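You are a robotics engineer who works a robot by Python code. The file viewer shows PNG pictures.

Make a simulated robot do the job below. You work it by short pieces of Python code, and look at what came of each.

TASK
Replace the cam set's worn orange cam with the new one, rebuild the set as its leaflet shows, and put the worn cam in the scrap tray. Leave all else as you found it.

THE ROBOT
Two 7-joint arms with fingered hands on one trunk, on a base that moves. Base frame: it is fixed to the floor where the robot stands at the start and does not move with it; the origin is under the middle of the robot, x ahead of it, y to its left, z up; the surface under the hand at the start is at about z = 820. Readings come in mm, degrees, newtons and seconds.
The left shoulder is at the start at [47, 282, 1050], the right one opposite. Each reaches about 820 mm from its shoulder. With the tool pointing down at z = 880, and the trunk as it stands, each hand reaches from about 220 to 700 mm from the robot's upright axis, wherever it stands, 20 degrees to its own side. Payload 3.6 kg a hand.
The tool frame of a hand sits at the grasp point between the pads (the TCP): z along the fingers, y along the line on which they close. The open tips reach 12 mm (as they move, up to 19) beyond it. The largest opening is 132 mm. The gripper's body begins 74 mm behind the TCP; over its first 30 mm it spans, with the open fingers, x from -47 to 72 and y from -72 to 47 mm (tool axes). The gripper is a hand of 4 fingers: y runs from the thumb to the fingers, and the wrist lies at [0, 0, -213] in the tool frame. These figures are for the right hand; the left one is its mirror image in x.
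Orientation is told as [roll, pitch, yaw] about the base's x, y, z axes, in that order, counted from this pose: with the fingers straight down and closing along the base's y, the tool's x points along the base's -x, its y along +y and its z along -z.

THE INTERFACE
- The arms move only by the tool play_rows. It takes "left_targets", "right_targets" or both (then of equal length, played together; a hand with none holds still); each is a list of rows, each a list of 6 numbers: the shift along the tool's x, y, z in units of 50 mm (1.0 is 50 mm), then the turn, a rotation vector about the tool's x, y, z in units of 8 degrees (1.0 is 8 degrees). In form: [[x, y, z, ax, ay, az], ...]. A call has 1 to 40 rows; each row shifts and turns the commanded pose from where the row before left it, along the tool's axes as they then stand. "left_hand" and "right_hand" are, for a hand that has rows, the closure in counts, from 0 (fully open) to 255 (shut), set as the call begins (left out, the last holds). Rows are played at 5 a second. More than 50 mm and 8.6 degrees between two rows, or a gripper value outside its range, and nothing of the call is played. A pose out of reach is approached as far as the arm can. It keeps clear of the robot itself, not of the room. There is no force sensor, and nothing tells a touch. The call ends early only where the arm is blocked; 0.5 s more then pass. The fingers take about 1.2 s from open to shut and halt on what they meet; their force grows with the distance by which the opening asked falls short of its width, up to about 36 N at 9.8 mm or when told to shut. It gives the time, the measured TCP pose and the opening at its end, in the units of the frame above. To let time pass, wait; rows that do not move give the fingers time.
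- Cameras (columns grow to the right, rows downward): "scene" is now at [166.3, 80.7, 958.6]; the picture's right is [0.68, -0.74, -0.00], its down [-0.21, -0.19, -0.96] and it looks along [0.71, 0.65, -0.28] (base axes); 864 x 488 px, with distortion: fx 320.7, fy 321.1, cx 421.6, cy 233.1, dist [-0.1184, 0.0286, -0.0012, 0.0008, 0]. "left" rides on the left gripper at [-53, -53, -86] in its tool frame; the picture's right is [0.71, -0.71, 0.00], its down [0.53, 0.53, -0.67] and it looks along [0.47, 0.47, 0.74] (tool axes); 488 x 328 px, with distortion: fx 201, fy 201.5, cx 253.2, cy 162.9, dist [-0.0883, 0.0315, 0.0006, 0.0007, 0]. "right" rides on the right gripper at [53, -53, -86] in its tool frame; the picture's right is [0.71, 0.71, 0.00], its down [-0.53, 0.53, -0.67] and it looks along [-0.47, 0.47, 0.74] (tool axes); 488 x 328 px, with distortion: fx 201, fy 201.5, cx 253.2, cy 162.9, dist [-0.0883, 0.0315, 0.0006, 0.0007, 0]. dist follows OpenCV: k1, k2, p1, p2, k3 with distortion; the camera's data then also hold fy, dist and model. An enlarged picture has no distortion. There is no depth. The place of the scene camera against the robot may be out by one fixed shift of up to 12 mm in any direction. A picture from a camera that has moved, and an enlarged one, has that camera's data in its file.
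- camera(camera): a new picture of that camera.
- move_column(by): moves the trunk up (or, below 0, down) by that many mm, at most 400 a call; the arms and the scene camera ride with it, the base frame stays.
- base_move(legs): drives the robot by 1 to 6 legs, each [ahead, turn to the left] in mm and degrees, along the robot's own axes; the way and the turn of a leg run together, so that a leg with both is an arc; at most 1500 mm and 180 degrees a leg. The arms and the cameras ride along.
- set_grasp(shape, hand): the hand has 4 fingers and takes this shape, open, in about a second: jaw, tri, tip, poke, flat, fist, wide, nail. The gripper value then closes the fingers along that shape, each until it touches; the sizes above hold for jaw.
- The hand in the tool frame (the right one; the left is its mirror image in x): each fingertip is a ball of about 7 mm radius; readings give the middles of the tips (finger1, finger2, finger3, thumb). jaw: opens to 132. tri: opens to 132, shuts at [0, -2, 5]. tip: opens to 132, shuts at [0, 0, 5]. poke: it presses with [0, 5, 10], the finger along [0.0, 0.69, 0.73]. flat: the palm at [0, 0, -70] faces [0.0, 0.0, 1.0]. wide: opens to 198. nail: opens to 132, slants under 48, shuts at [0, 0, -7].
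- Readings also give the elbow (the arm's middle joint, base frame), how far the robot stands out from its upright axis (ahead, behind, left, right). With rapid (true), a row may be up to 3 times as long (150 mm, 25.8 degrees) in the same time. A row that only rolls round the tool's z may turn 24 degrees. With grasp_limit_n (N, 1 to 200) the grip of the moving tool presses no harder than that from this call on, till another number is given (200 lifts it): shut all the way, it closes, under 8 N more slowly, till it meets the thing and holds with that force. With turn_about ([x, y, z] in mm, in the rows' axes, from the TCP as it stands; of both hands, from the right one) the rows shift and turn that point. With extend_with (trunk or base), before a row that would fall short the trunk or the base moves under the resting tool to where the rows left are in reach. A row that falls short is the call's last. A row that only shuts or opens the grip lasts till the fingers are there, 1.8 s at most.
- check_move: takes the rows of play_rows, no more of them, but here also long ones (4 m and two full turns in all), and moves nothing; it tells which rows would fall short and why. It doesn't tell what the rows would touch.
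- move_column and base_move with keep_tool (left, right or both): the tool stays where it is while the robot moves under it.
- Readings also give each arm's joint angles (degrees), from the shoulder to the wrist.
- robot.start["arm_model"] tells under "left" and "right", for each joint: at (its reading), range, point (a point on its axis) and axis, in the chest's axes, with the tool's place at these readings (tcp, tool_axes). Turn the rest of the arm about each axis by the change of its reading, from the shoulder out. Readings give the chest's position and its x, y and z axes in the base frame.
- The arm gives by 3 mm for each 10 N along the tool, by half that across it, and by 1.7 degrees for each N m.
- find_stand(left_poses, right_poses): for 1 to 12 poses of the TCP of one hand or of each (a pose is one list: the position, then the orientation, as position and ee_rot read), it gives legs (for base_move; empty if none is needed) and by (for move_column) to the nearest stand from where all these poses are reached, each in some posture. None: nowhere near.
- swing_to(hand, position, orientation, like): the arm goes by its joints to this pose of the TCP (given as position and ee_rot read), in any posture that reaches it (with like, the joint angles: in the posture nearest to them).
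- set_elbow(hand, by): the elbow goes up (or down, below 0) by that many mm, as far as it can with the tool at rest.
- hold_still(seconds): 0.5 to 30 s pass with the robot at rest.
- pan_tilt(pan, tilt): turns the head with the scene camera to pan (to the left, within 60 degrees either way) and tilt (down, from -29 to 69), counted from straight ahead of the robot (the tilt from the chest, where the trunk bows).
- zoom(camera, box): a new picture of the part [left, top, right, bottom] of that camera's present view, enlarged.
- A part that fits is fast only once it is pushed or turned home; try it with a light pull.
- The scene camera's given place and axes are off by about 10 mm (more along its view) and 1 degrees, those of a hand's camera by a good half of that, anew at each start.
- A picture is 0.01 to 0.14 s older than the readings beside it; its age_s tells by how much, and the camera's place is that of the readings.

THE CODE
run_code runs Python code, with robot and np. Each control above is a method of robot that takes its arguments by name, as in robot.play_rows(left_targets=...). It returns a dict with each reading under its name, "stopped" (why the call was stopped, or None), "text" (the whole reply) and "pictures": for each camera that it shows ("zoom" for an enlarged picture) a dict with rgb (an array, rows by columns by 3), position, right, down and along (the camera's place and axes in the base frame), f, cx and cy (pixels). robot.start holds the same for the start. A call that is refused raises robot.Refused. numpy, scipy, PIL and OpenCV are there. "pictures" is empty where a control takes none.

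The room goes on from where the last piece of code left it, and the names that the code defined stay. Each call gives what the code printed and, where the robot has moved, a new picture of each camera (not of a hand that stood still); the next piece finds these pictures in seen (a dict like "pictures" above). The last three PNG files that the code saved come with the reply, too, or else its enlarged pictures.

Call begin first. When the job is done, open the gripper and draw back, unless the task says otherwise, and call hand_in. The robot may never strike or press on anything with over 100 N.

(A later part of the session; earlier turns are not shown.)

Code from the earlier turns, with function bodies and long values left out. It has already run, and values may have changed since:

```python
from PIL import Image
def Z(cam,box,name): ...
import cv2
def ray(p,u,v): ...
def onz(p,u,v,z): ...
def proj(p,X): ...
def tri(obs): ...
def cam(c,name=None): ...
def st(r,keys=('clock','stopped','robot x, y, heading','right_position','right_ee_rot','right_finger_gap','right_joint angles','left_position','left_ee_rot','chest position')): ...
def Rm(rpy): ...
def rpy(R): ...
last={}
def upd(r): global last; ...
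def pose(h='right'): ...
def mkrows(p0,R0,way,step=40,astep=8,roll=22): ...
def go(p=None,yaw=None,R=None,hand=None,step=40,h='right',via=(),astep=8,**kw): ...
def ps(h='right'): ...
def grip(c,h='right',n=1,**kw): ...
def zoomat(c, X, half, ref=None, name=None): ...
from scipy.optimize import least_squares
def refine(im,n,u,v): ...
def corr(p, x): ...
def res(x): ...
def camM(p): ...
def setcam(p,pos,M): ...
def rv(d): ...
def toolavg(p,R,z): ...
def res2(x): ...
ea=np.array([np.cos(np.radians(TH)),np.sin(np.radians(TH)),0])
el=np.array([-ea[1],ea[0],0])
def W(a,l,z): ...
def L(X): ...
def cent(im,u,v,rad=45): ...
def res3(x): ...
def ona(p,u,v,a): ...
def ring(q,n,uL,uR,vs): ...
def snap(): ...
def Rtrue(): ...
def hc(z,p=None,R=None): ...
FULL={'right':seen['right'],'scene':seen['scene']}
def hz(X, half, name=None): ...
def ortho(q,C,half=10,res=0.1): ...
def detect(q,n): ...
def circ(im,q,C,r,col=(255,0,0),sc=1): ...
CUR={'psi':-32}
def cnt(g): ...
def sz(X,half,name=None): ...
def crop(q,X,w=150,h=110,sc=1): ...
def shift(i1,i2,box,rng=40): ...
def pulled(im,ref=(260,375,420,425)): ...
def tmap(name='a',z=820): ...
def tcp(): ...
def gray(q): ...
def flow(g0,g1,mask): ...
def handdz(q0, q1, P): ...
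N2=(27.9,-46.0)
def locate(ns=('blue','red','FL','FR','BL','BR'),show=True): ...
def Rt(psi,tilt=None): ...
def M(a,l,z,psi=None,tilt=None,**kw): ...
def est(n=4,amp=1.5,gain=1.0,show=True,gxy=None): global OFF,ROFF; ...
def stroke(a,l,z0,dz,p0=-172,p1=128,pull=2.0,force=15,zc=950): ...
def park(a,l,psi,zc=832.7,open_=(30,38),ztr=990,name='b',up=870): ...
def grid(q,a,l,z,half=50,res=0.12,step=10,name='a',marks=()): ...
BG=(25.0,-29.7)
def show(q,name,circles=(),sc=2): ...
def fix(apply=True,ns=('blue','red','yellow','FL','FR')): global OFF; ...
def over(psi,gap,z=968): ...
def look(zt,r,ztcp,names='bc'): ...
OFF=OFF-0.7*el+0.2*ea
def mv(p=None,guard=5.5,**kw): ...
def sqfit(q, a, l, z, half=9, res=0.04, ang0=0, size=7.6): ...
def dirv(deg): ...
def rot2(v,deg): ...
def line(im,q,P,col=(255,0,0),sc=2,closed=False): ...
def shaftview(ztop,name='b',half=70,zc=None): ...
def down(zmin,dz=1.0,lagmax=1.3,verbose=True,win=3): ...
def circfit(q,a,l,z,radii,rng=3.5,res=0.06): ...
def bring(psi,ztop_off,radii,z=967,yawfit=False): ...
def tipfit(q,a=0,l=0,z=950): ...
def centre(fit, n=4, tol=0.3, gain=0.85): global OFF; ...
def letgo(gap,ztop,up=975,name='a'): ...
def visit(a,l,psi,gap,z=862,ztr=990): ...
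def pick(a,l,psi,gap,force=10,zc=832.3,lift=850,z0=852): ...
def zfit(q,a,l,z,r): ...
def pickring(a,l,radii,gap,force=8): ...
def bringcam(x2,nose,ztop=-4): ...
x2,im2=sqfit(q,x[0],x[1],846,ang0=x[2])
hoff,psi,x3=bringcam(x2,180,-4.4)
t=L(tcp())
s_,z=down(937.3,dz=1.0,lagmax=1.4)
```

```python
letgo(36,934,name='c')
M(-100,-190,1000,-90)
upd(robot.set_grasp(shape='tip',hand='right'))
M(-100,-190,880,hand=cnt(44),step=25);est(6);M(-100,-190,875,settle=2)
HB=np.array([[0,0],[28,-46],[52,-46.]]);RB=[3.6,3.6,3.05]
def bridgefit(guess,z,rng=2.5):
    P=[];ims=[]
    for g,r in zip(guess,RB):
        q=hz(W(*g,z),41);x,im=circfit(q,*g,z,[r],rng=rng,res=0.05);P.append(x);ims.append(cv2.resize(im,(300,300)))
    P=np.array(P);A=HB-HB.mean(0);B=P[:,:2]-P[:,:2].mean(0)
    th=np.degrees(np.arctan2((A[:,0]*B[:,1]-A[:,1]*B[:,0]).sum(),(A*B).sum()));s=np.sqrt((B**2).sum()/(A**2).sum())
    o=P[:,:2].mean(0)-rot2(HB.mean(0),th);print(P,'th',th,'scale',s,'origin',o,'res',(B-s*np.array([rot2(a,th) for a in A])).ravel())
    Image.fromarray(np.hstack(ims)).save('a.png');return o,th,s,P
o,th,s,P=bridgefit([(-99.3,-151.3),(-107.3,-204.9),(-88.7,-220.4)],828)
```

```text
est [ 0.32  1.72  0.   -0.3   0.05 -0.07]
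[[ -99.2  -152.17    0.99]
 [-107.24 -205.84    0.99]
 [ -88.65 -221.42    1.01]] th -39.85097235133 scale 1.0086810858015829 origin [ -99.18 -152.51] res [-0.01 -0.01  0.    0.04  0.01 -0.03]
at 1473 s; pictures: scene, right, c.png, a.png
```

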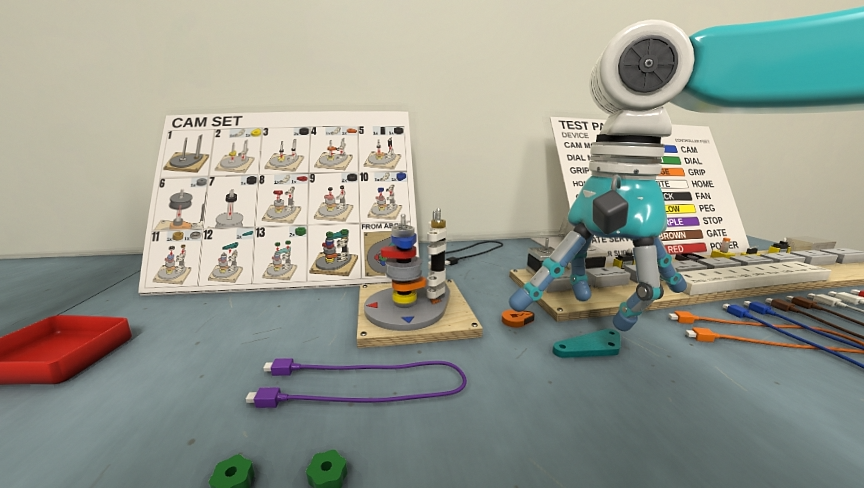

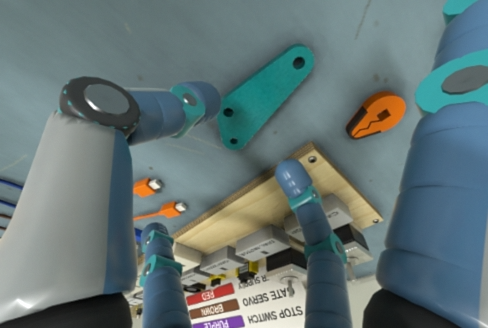

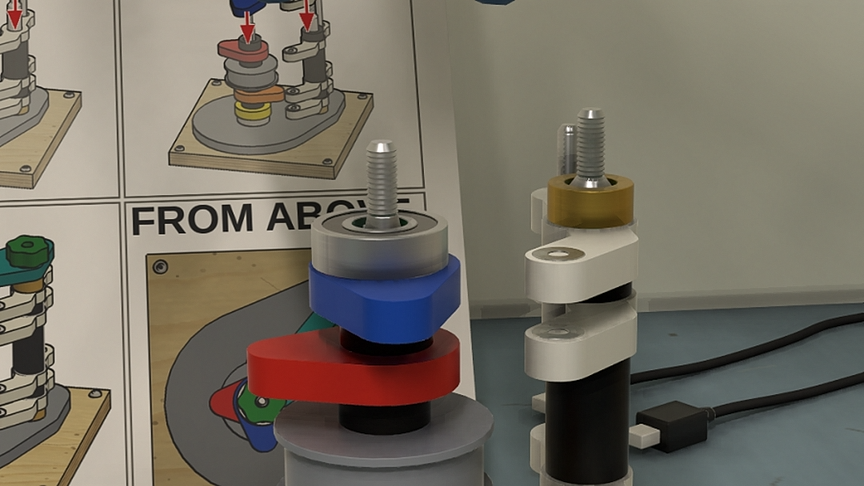

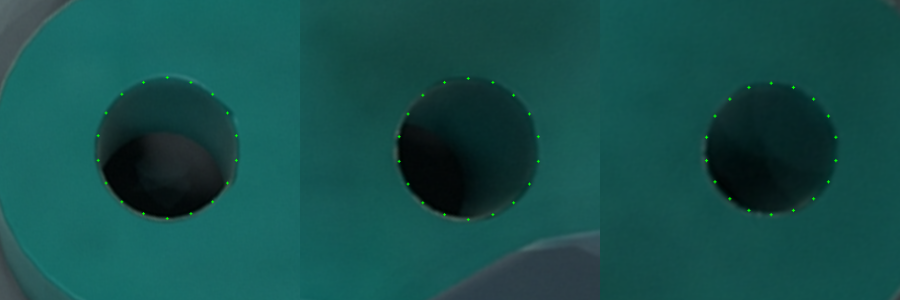

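```python
c=o+rot2(np.array(BG),th)
M(*c,850,-50+th,hand=cnt(40),step=8);M(*c,836,step=3,settle=2)
for k in range(3):
    s_,z=down(829.5,dz=1,lagmax=0.75,win=2)
    if tcp()[2]<=833.1: break
grip(255,grasp_limit_n=15);grip(255,n=6);ps();print(last['right_fingertips'])
M(*c,839,step=1.2);M(*c,860,step=3,settle=5);ps();print(last['right_fingertips'])
o2,th2,s2,P2=bridgefit([o+rot2(h,th) for h in HB],855.7);hz(W(*c,856),110,'b');sz(W(*c,855),72,'c');
```

```text
[(835.0, -1.05), (834.0, -1.23), (833.0, -0.73), (832.0, -0.53), (831.0, -0.22)] total -3.75 STALL
t 1482.5 p [593.2, 176.8, 832.3] rot [0.0, 0.1, -99.5] gap 27.5 j [68.2, 57.7, -66.9, 106.6, 82.1, -85.8, 60.8]
[[76.3, -0.3, 4.6], [0.0, 20.1, 5.1], [-80.9, 0.0, 1.7], [-0.3, -18.5, 5.5]]
t 1486.7 p [592.6, 177.7, 858.3] rot [0.0, 0.1, -99.6] gap 27.4 j [70.4, 58.8, -65.2, 107.5, 84.9, -88.4, 61.2]
[[75.6, -0.7, 2.4], [0.3, 21.6, 4.2], [-81.2, 0.0, 2.4], [0.0, -19.0, 4.2]]
[[ -97.94 -152.12    0.99]
 [-105.14 -206.01    0.99]
 [ -86.77 -221.28    1.01]] th -39.21865116593692 scale 1.0082985324831832 origin [ -97.88 -152.52] res [-0.04  0.06  0.21 -0.04 -0.17 -0.01]
at 1487 s; pictures: scene, right, a.png, b.png, c.png
```

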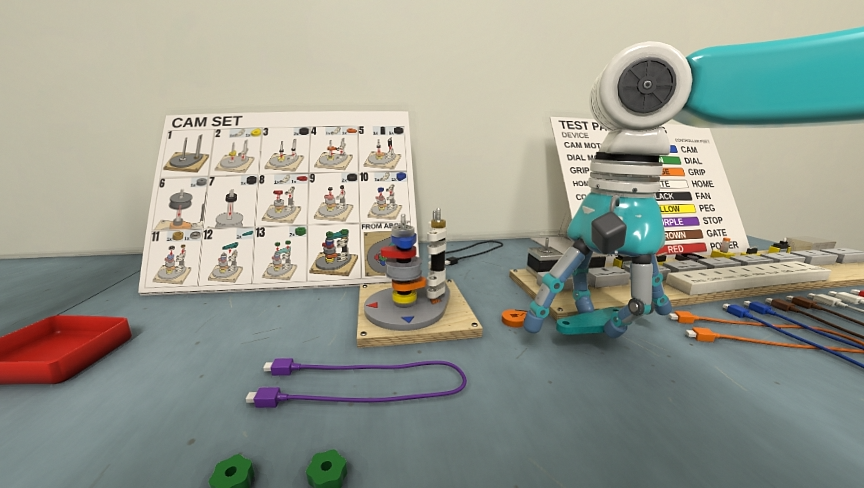

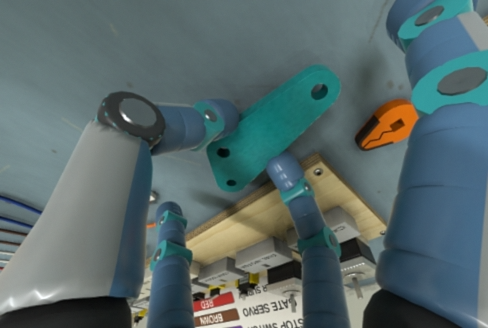

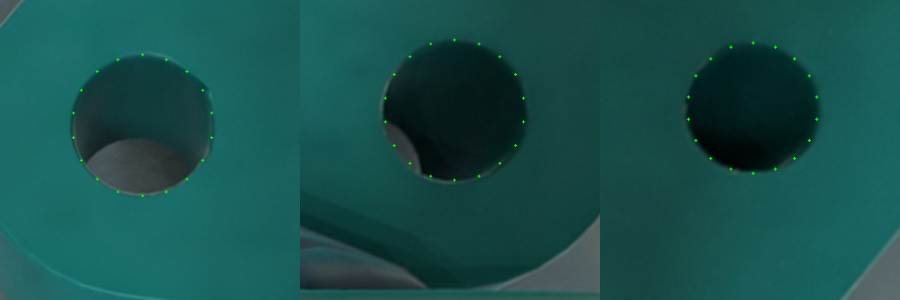

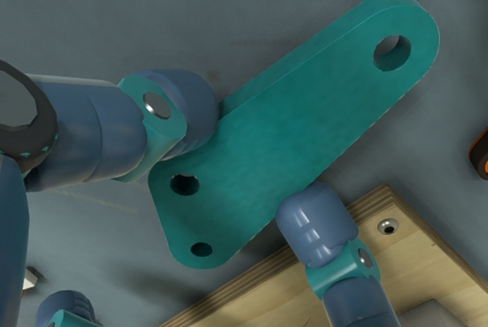

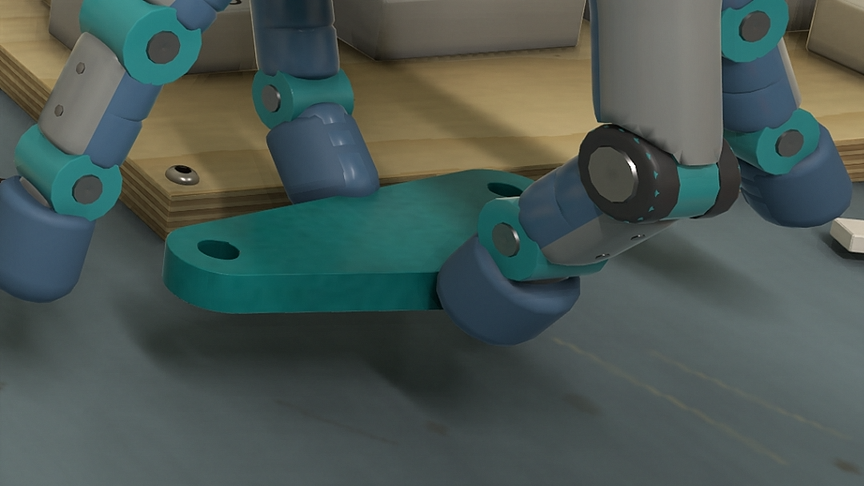

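```python
t=L(tcp());gc=rot2(t[:2]-o2,-th2);psi=CUR['psi']-th2;print(gc,psi)
M(t[0],t[1],990,step=15);M(*gc,990,psi,step=15,astep=5);M(*gc,975);est(6);M(*gc,975);locate();M(*gc,968,settle=2)
zt=968-3.6
o3,th3,s3,P3=bridgefit(HB,zt)
def p3p(P,z,cam_):
    C=L(cam_);D=np.c_[P[:,:2],[z]*3]-C;d0=[np.linalg.norm(HB[i]-HB[j]) for i,j in((0,1),(0,2),(1,2))]
    f=lambda k:[np.linalg.norm(k[i]*D[i]-k[j]*D[j])-d for (i,j),d in zip(((0,1),(0,2),(1,2)),d0)]
    k=least_squares(f,[1,1,1]).x;return C+k[:,None]*D
print(p3p(P3,zt,hc(FULL['right'])['position']))
q=hz(W(25,-25,950),130);im=show(q,None,[(W(0,0,950),2),(W(28,-46,950),2),(W(52,-46,942),1.6),(W(0,0,934.5),13),(W(0,-34,926.5),4.4)]);Image.fromarray(im).save('b.png')
s_=sz(W(15,-25,950),72);show(s_,'c',[(W(0,0,950),2),(W(28,-46,950),2),(W(52,-46,942),1.6)]+[(W(*h,zt),3.6) for h in HB],sc=1);
```

```text
[ 23.66 -30.79] -50.63232118539308
est [-0.47 -0.33 -0.08  0.07  0.27 -0.32]
[]
[[ -1.32  -0.61   0.98]
 [ 27.37 -46.26   0.99]
 [ 51.5  -46.3    1.01]] th 0.6532534338367801 scale 1.0042705367697917 origin [-1.17 -0.7 ] res [-0.04 -0.05  0.    0.18  0.04 -0.13]
[[ -0.71  -0.22 963.05]
 [ 27.25 -46.22 964.54]
 [ 51.25 -46.23 964.63]]
at 1497 s; pictures: scene, right, a.png, b.png, c.png
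```

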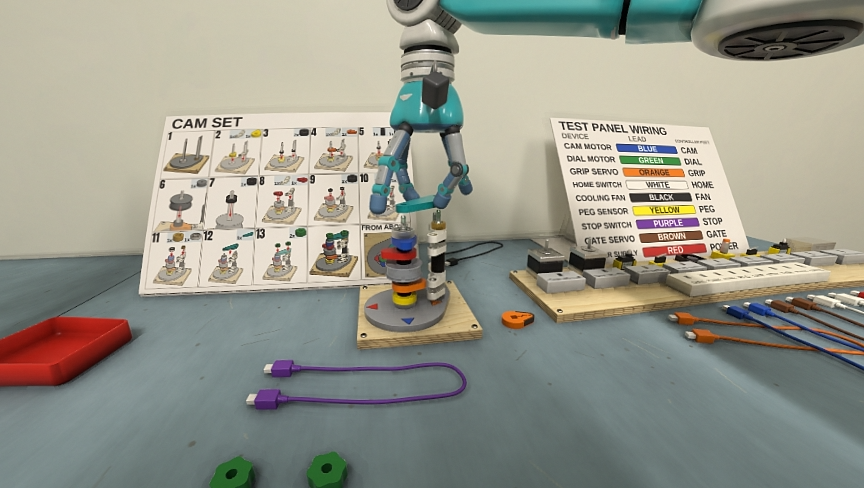

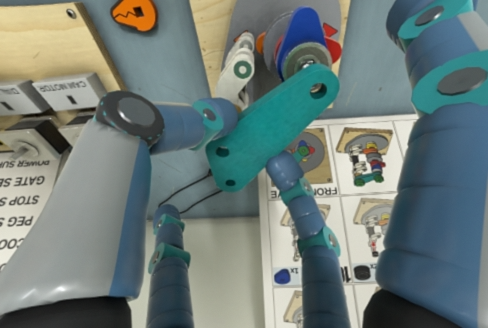

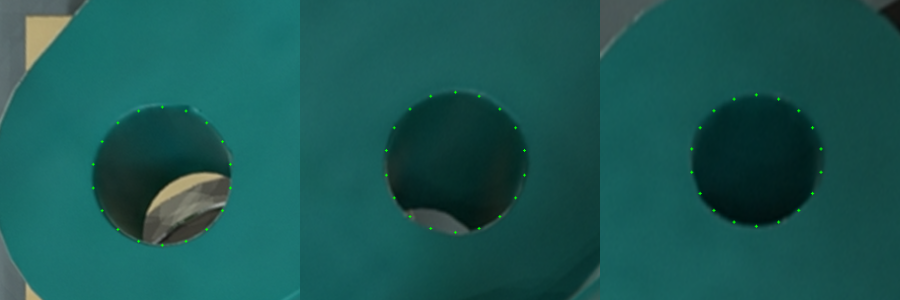

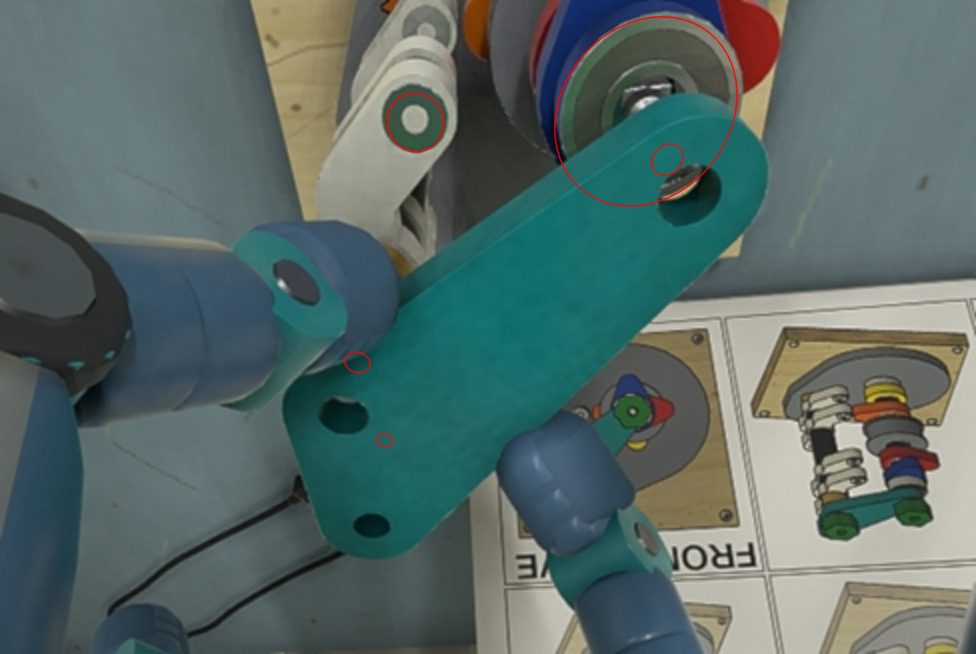

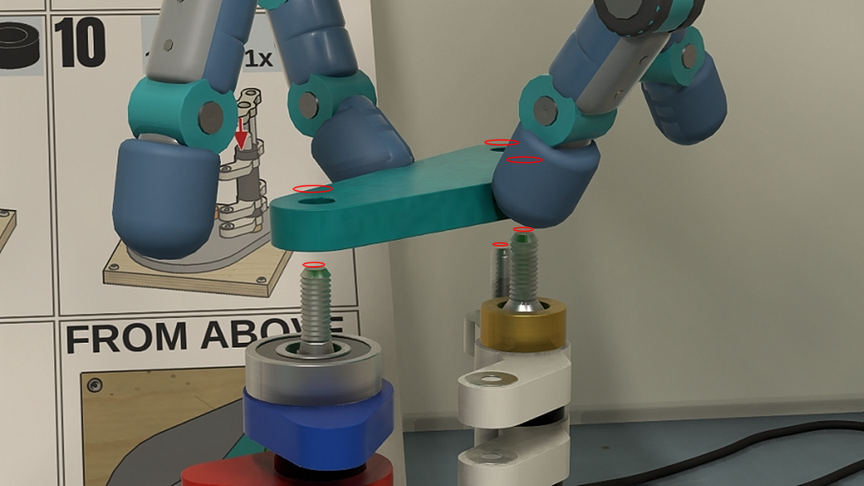

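```python
gc=gc+[0.7,0.25];M(*gc,966,settle=2)
s_,z=down(954,dz=1.5,lagmax=1.6);ps()
q=hz(W(0,0,950),41);i1=q['rgb'];q=hz(W(35,-46,950),41);i2=q['rgb'];Image.fromarray(np.hstack([i1,i2])).save('b.png');sz(W(15,-25,945),72,'c');
```

```text
[(964.5, -1.1), (963.0, -1.18), (961.5, -1.21), (960.0, -1.9), (958.5, -2.21), (957.0, -0.91), (955.5, -2.21), (954.0, -1.14)] total -11.86 
t 1503.5 p [741.0, 315.9, 954.1] rot [0.2, -0.1, -59.8] gap 27.9 j [92.7, 23.3, -64.7, 55.6, 86.5, -97.6, 9.5]
at 1504 s; pictures: scene, right, b.png, c.png
```

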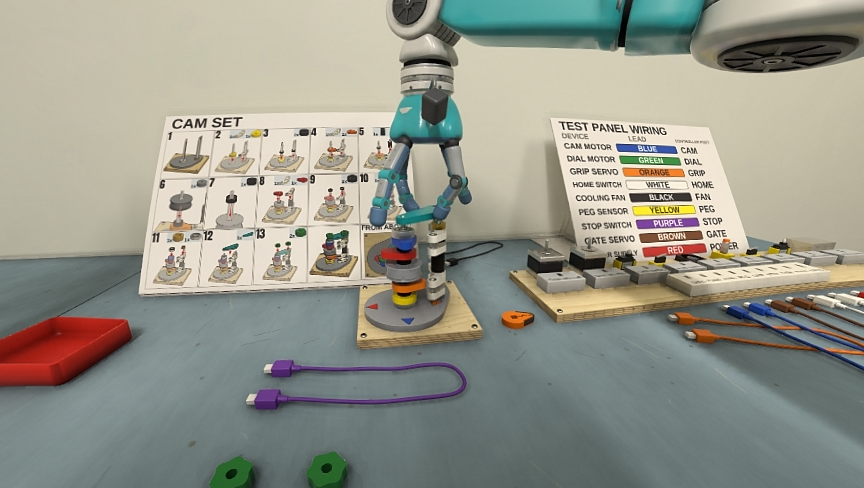

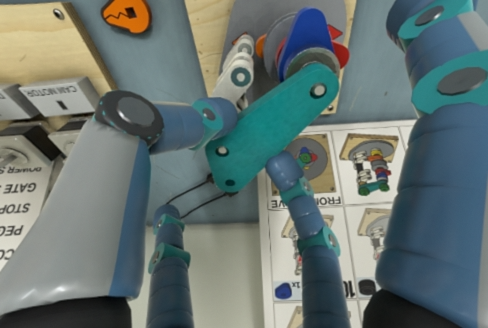

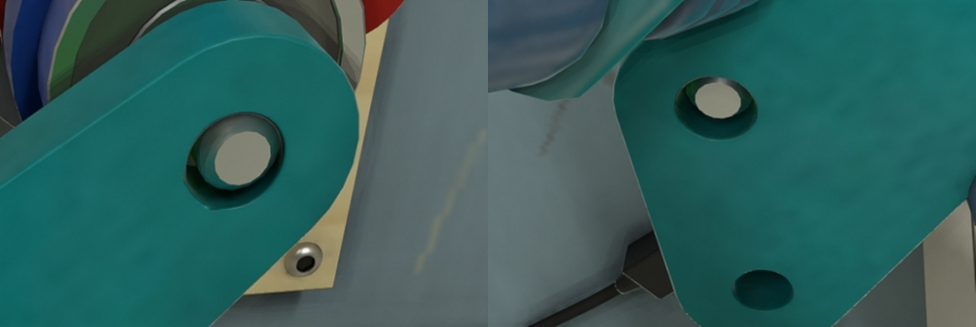

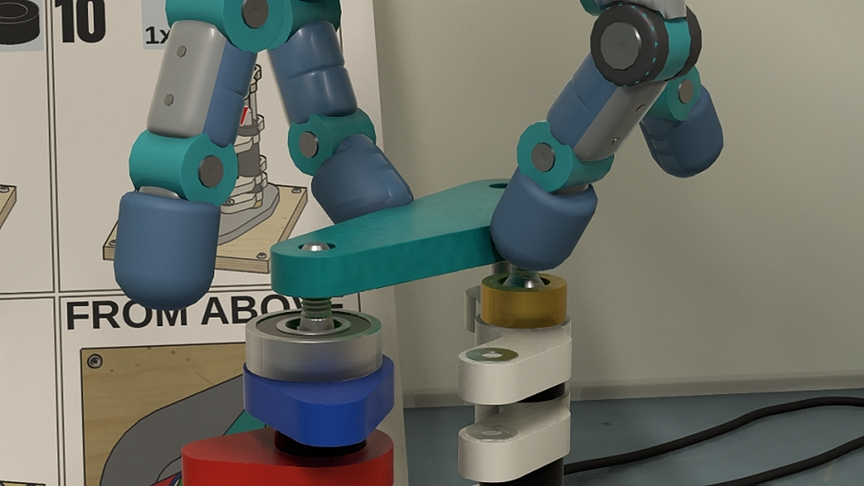

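```python
s_,z=down(943,dz=1.0,lagmax=1.5);ps()
sz(W(15,-25,945),72,'a')
t=L(tcp());M(t[0],t[1],t[2]+1)
grip(cnt(42),n=3);M(t[0],t[1],960,step=3);M(t[0],t[1],995,step=10)
sz(W(15,-25,945),72,'c');q=hz(W(25,-25,943),100,'b')
```

```text
[(953.0, -1.1), (952.0, -1.54), (951.0, -0.87), (950.0, -1.25), (949.0, -1.07), (948.0, -1.14), (947.0, -0.62), (946.0, -0.99), (945.0, -0.31), (944.0, 0.01)] total -8.87 STALL
t 1511.0 p [741.0, 315.4, 946.1] rot [0.1, -0.1, -59.7] gap 27.3 j [91.9, 23.1, -64.9, 55.8, 86.0, -97.0, 9.6]
at 1516 s; pictures: scene, right, a.png, c.png, b.png
```

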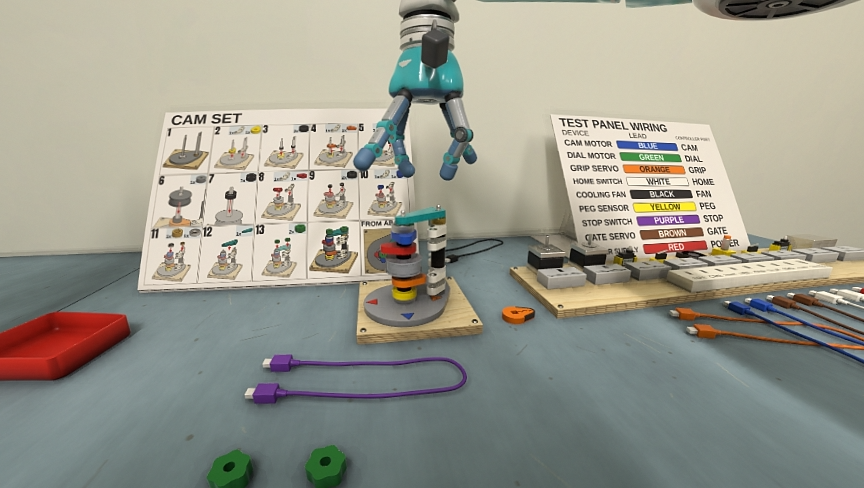

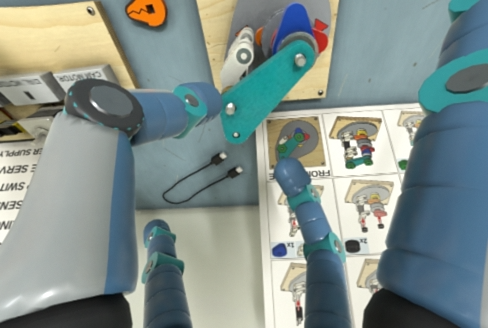

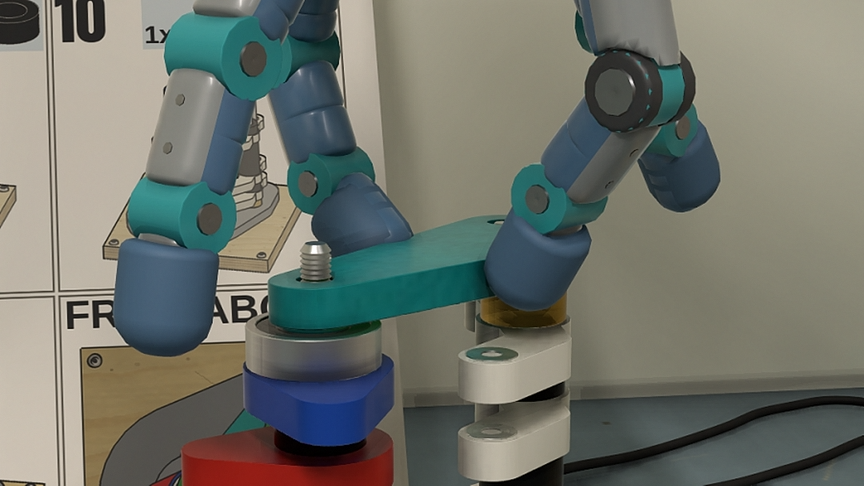

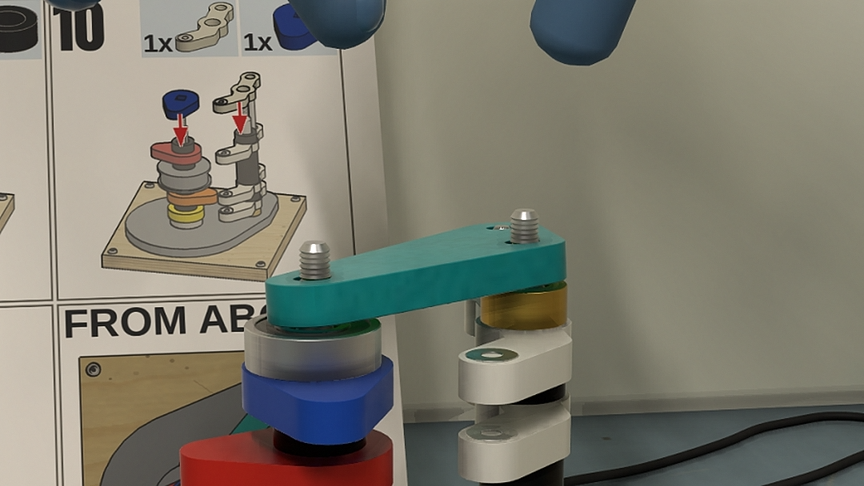

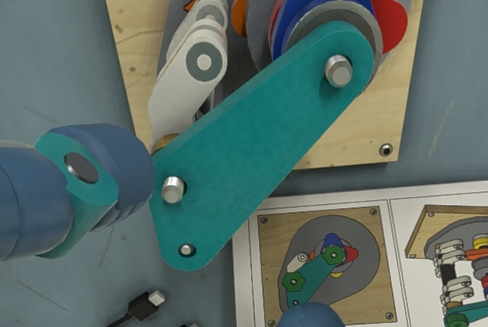

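```python
M(-100,20,1000,34)
upd(robot.set_grasp(shape='jaw',hand='right'))
def getnut(a,l,psi=34):
    visit(a,l,psi,38,z=860)
    q=hz(W(a,l,833),50);x,im=circfit(q,a,l,832.8,[3.45],rng=4);print(x)
    pick(x[0],x[1],psi,36,force=12,zc=835,lift=855)
    q=hz(W(*x[:2],853),50,'b');x2,im2=circfit(q,*x[:2],852.8,[3.45]);print(x2,L(tcp()))
    Image.fromarray(np.hstack([cv2.resize(im,(300,300)),cv2.resize(im2,(300,300))])).save('a.png');return x2[:2]-L(tcp())[:2]
noff=getnut(-200,70)
```

```text
est [ 1.13  0.36 -0.22  0.08 -0.18  0.3 ]
[-199.64   71.02    1.  ]
z 835.3 gap 17.9 17.9 [[16.1, 0.6, 4.9], [-0.2, 16.3, 4.7], [-16.6, -0.3, 4.4], [-0.3, -15.3, 4.9]]
[-200.47   72.87    1.02] [-199.64   71.02  855.  ]
at 1534 s; pictures: scene, right, b.png, a.png
```

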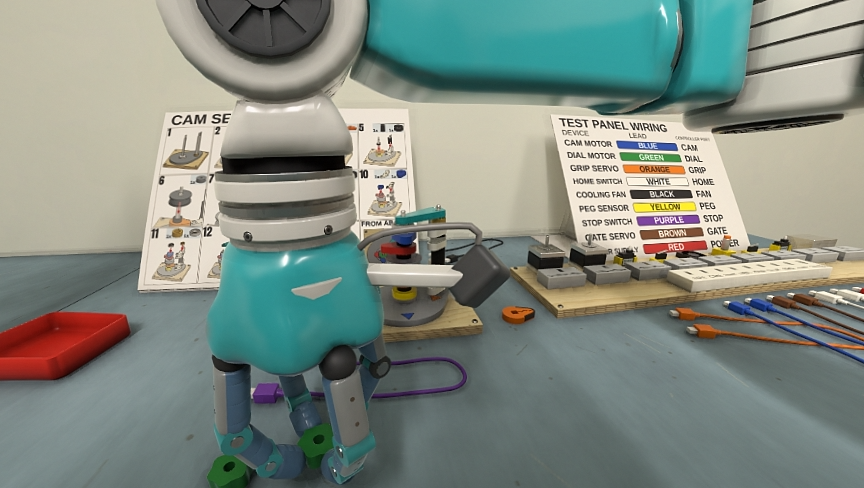

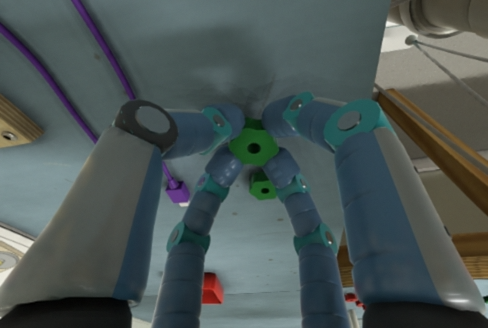

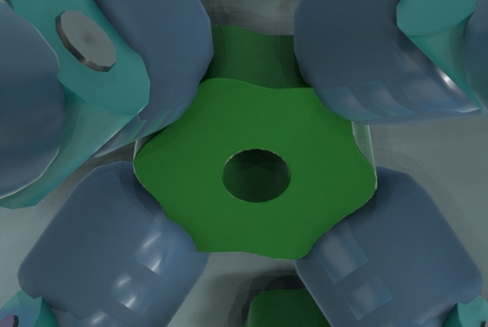

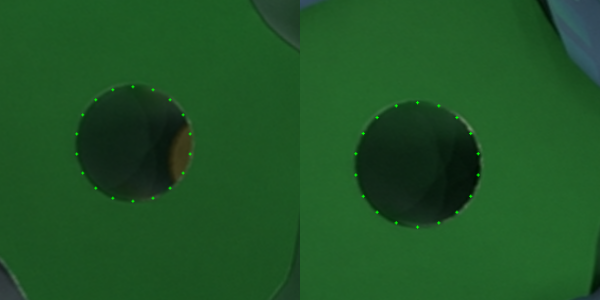

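```python
t=L(tcp());M(t[0],t[1],960,step=20);M(-120,40,990,step=20);M(*N2,990,step=20);M(*N2,978);est(6)
c=np.array(N2)-[noff[0],noff[1]-1.2];M(*c,978,settle=2)
q=hz(W(*N2,950),41);xt,it=tipfit(q,*N2);print('tip',xt);Image.fromarray(np.hstack([q['rgb'],cv2.resize(it,(327,327))])).save('a.png')
M(*c,968,settle=2)
q=hz(W(*N2,958),60);xh,ih=circfit(q,*N2,967,[3.45]);print('hole',xh);show(q,'b',[(W(*N2,950),2),(W(*N2,967),3.45),(W(52,-46,942),1.6),(W(0,0,950),2)])
s_=sz(W(*N2,955),72);Image.fromarray(crop(s_,W(*N2,955),200,140,2.5)).save('c.png')
```

```text
est [-1.42 -2.04 -0.24  0.08 -0.18 -0.1 ]
tip [ 27.16 -47.88   1.  ]
hole [ 27.73 -45.29   1.  ]
at 1548 s; pictures: scene, right, a.png, b.png, c.png
```

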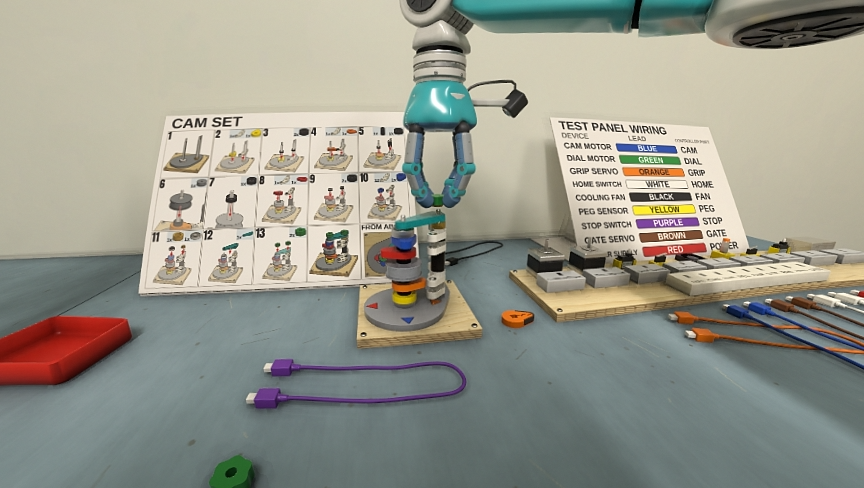

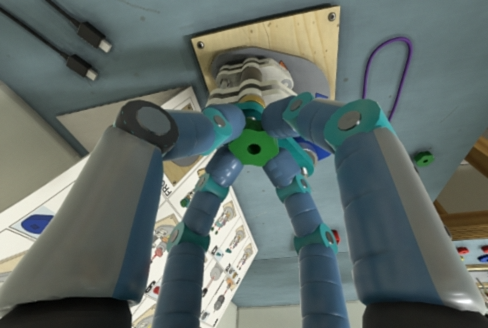

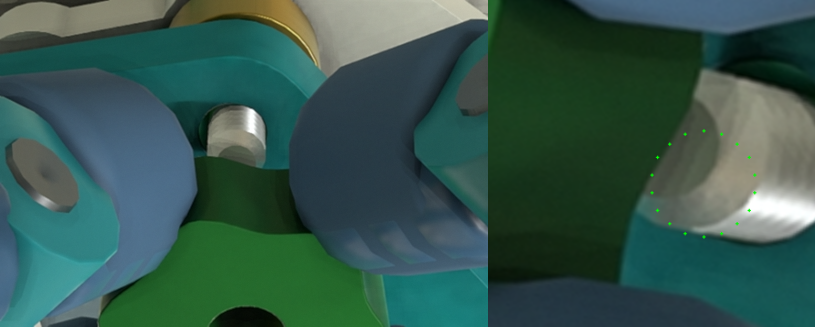

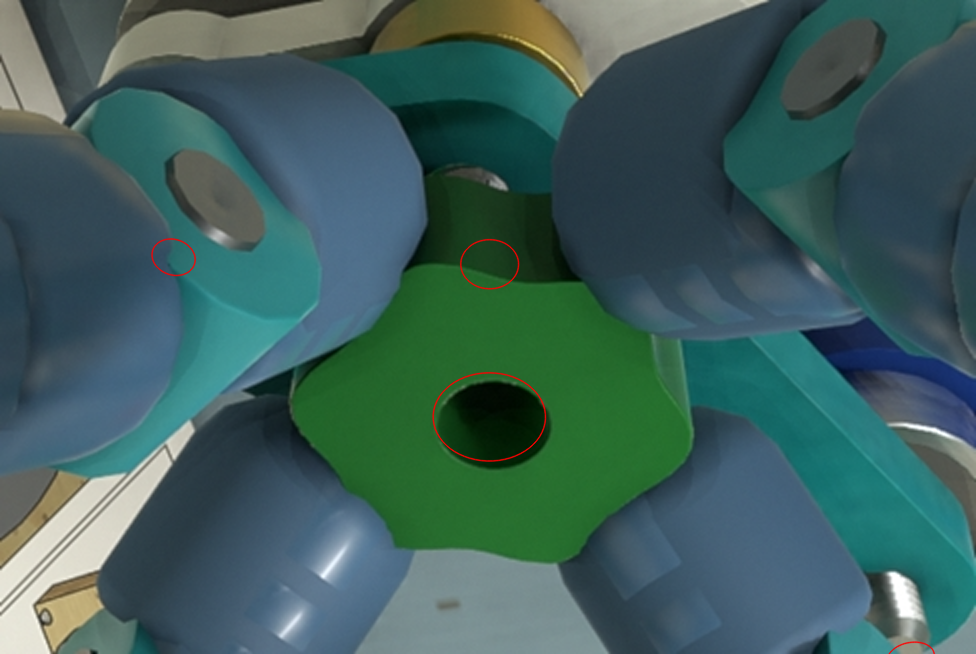

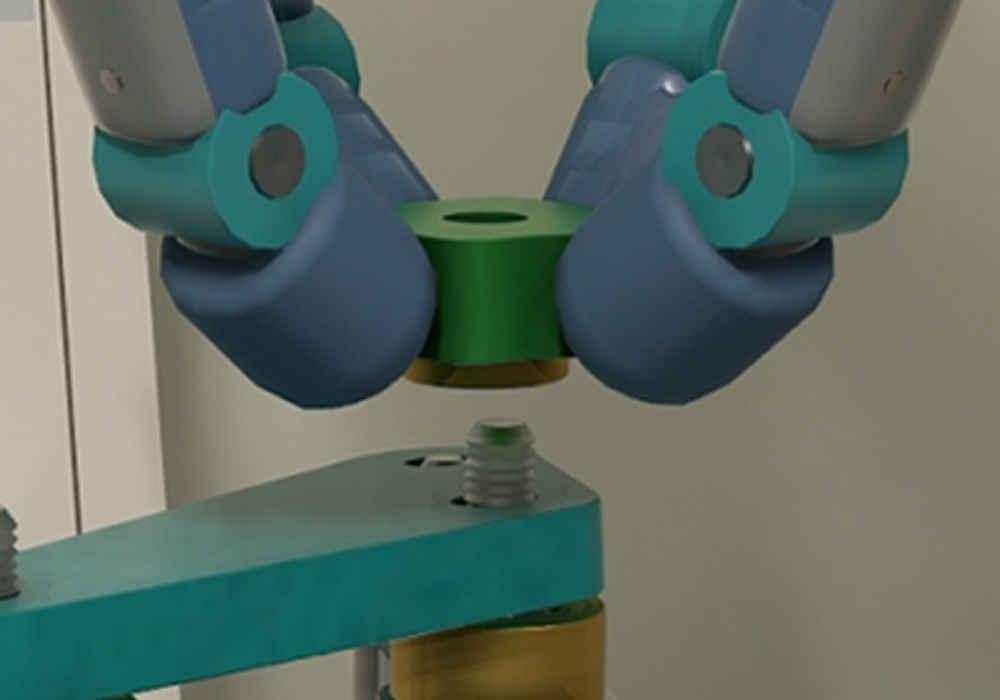

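```python
d=1.1*dirv(-12)+1.2*dirv(-103);OFF=OFF-d[0]*ea-d[1]*el
M(*c,966.5,settle=2)
def nutlook(N,z=955,zh=None):
    zh=tcp()[2]-1 if zh is None else zh
    q=hz(W(*N,z+3),60);show(q,'b',[(W(*N,950),2),(W(*N,zh),3.45),(W(*N,943),3.6),(W(*N,943),9)])
    s_=sz(W(*N,z),72);Image.fromarray(crop(s_,W(*N,z),200,140,2.5)).save('c.png')
nutlook(N2)
```

```text
at 1549 s; pictures: scene, b.png, c.png
```

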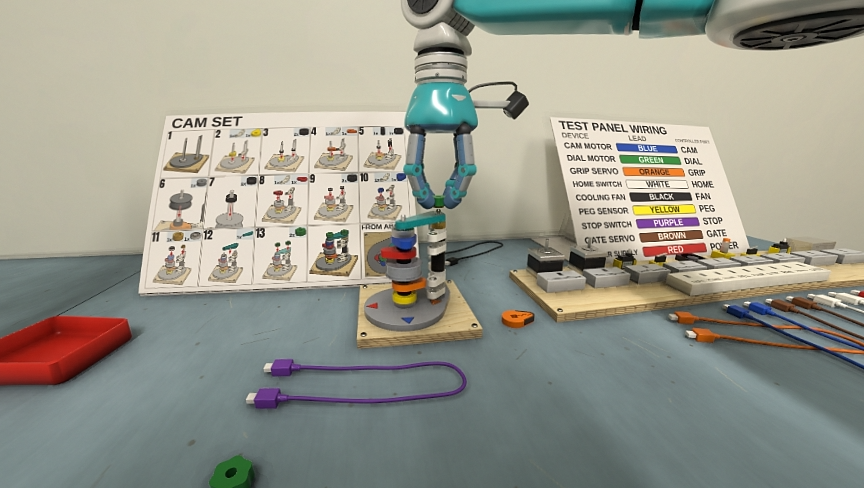

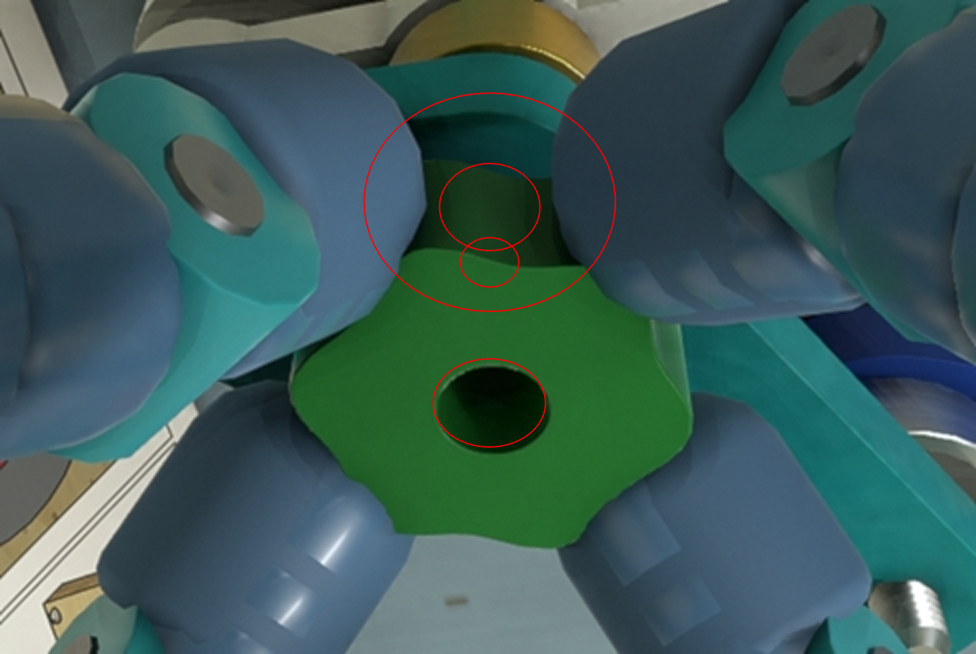

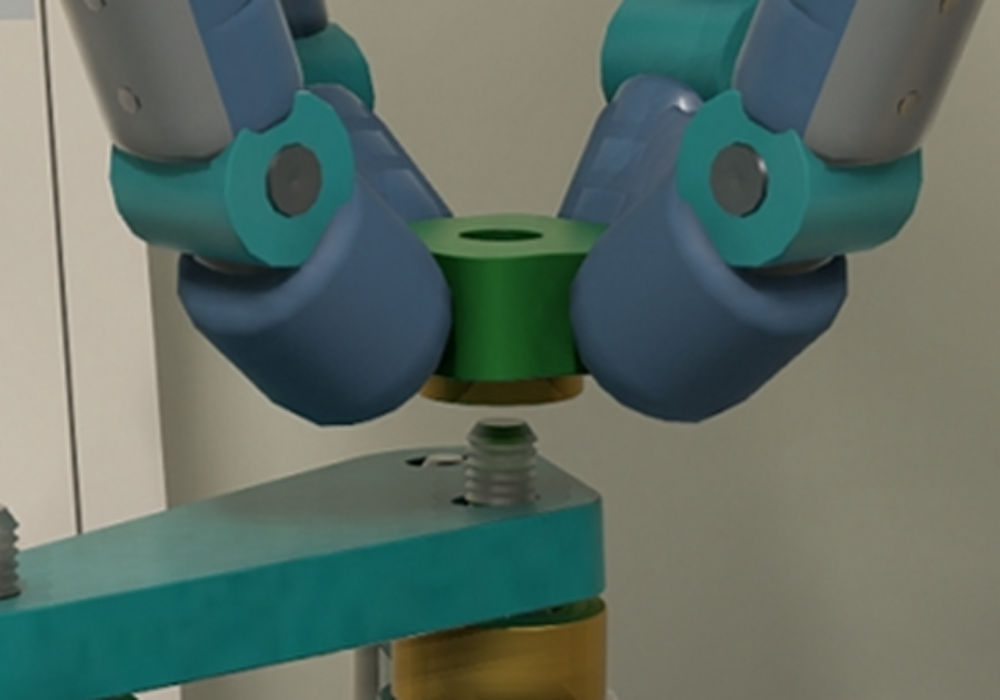

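```python
s_,z=down(957.5,dz=0.8,lagmax=1.3);ps();nutlook(N2)
```

```text
[(965.7, -0.96), (964.9, -1.02), (964.1, -1.15), (963.3, 0.06), (962.5, -1.28), (961.7, -0.6), (960.9, -0.98), (960.1, -0.02), (959.3, -0.3), (958.5, -0.23)] total -6.48 STALL
t 1560.5 p [741.6, 297.9, 959.9] rot [0.1, 0.1, 24.5] gap 18.3 j [94.1, 25.8, -67.5, 55.5, 89.8, -96.8, -76.5]
at 1560 s; pictures: scene, right, b.png, c.png
```

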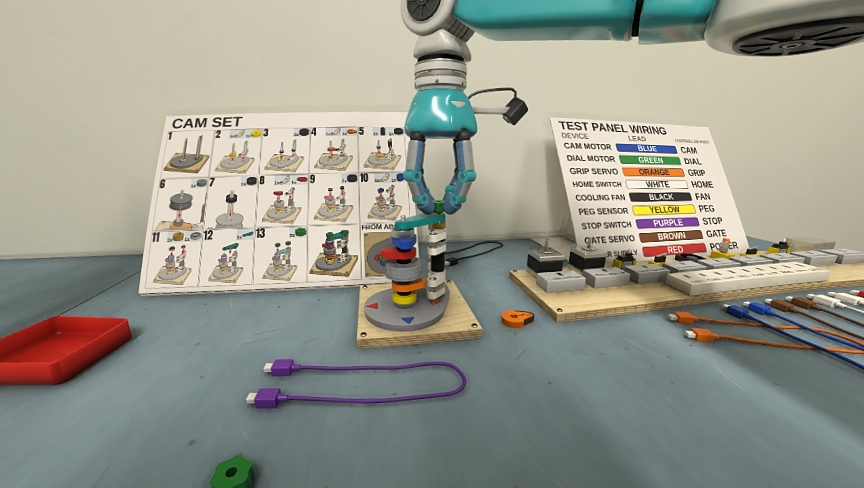

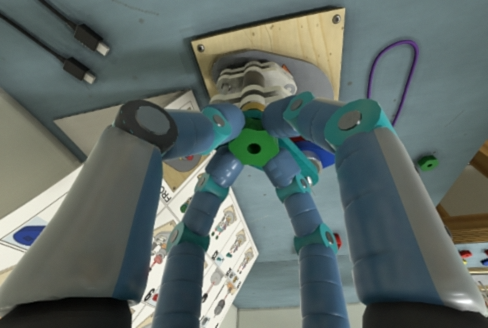

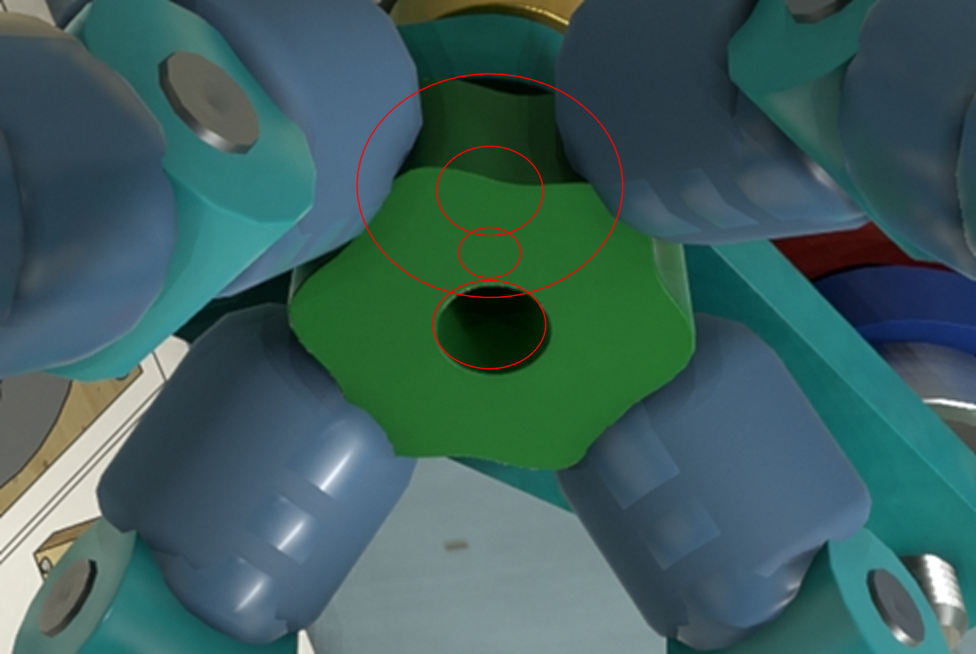

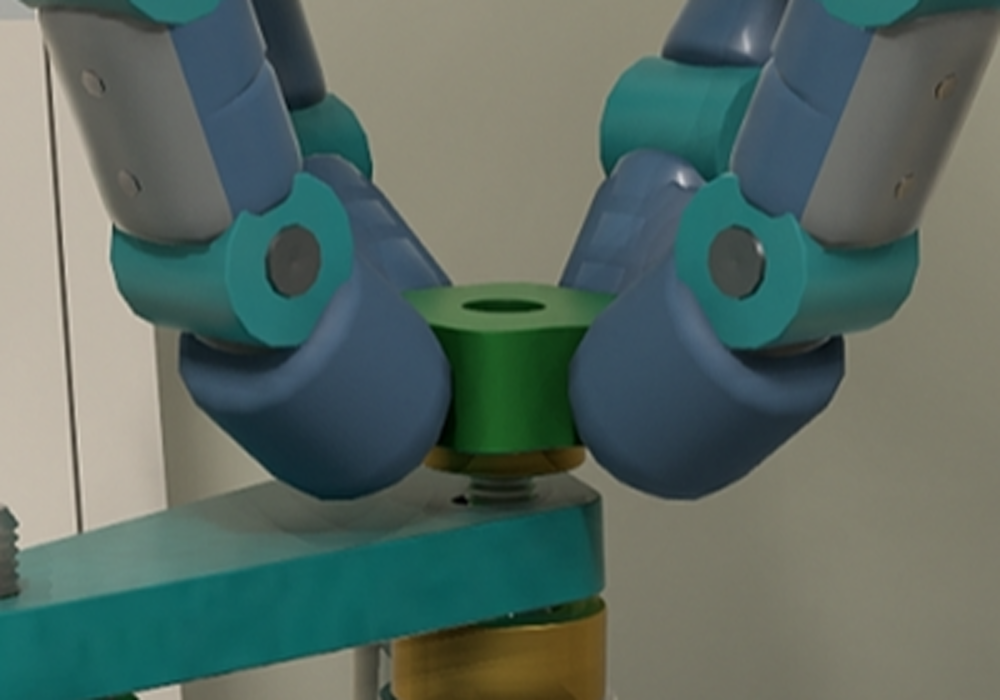

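```python
def turn(N,off,p1,dz,seg=35,astep=8):
    p0=CUR['psi'];z0=tcp()[2];n=int(np.ceil(abs(p1-p0)/seg));via=[]
    for k in range(1,n+1):
        ps_=p0+(p1-p0)*k/n;c=np.array(N)-rot2(off,ps_-p0);via.append((W(*c,z0+dz*k/n)-OFF,Rt(ps_)))
    mv(via[-1][0],R=via[-1][1],via=via[:-1],astep=astep,settle=2);CUR['psi']=p1
def nutpic(N,zc=950): return crop(sz(W(*N,zc),72),W(*N,zc),sc=2)
off=np.array(N2)-c
turn(N2,off,-146,-0.4);ps();i1=nutpic(N2)
t=L(tcp());M(t[0],t[1],t[2]+3.5,step=1,settle=2);ps();i2=nutpic(N2)
im=np.hstack([i1,i2]);print(pulled(im,(260,345,420,420)));Image.fromarray(im).save('a.png')
M(t[0],t[1],t[2]+1.2,step=1,settle=2)
```

```text
t 1566.2 p [741.2, 300.3, 959.8] rot [0.0, -0.4, -155.6] gap 18.2 j [94.5, 25.8, -67.7, 55.7, 90.2, -97.0, 104.0]
t 1567.9 p [740.9, 299.6, 959.7] rot [-0.1, -0.3, -155.3] gap 18.3 j [94.6, 25.9, -67.6, 56.0, 90.3, -97.1, 103.9]
(np.float64(0.0), np.int64(136))
at 1569 s; pictures: scene, right, a.png
```

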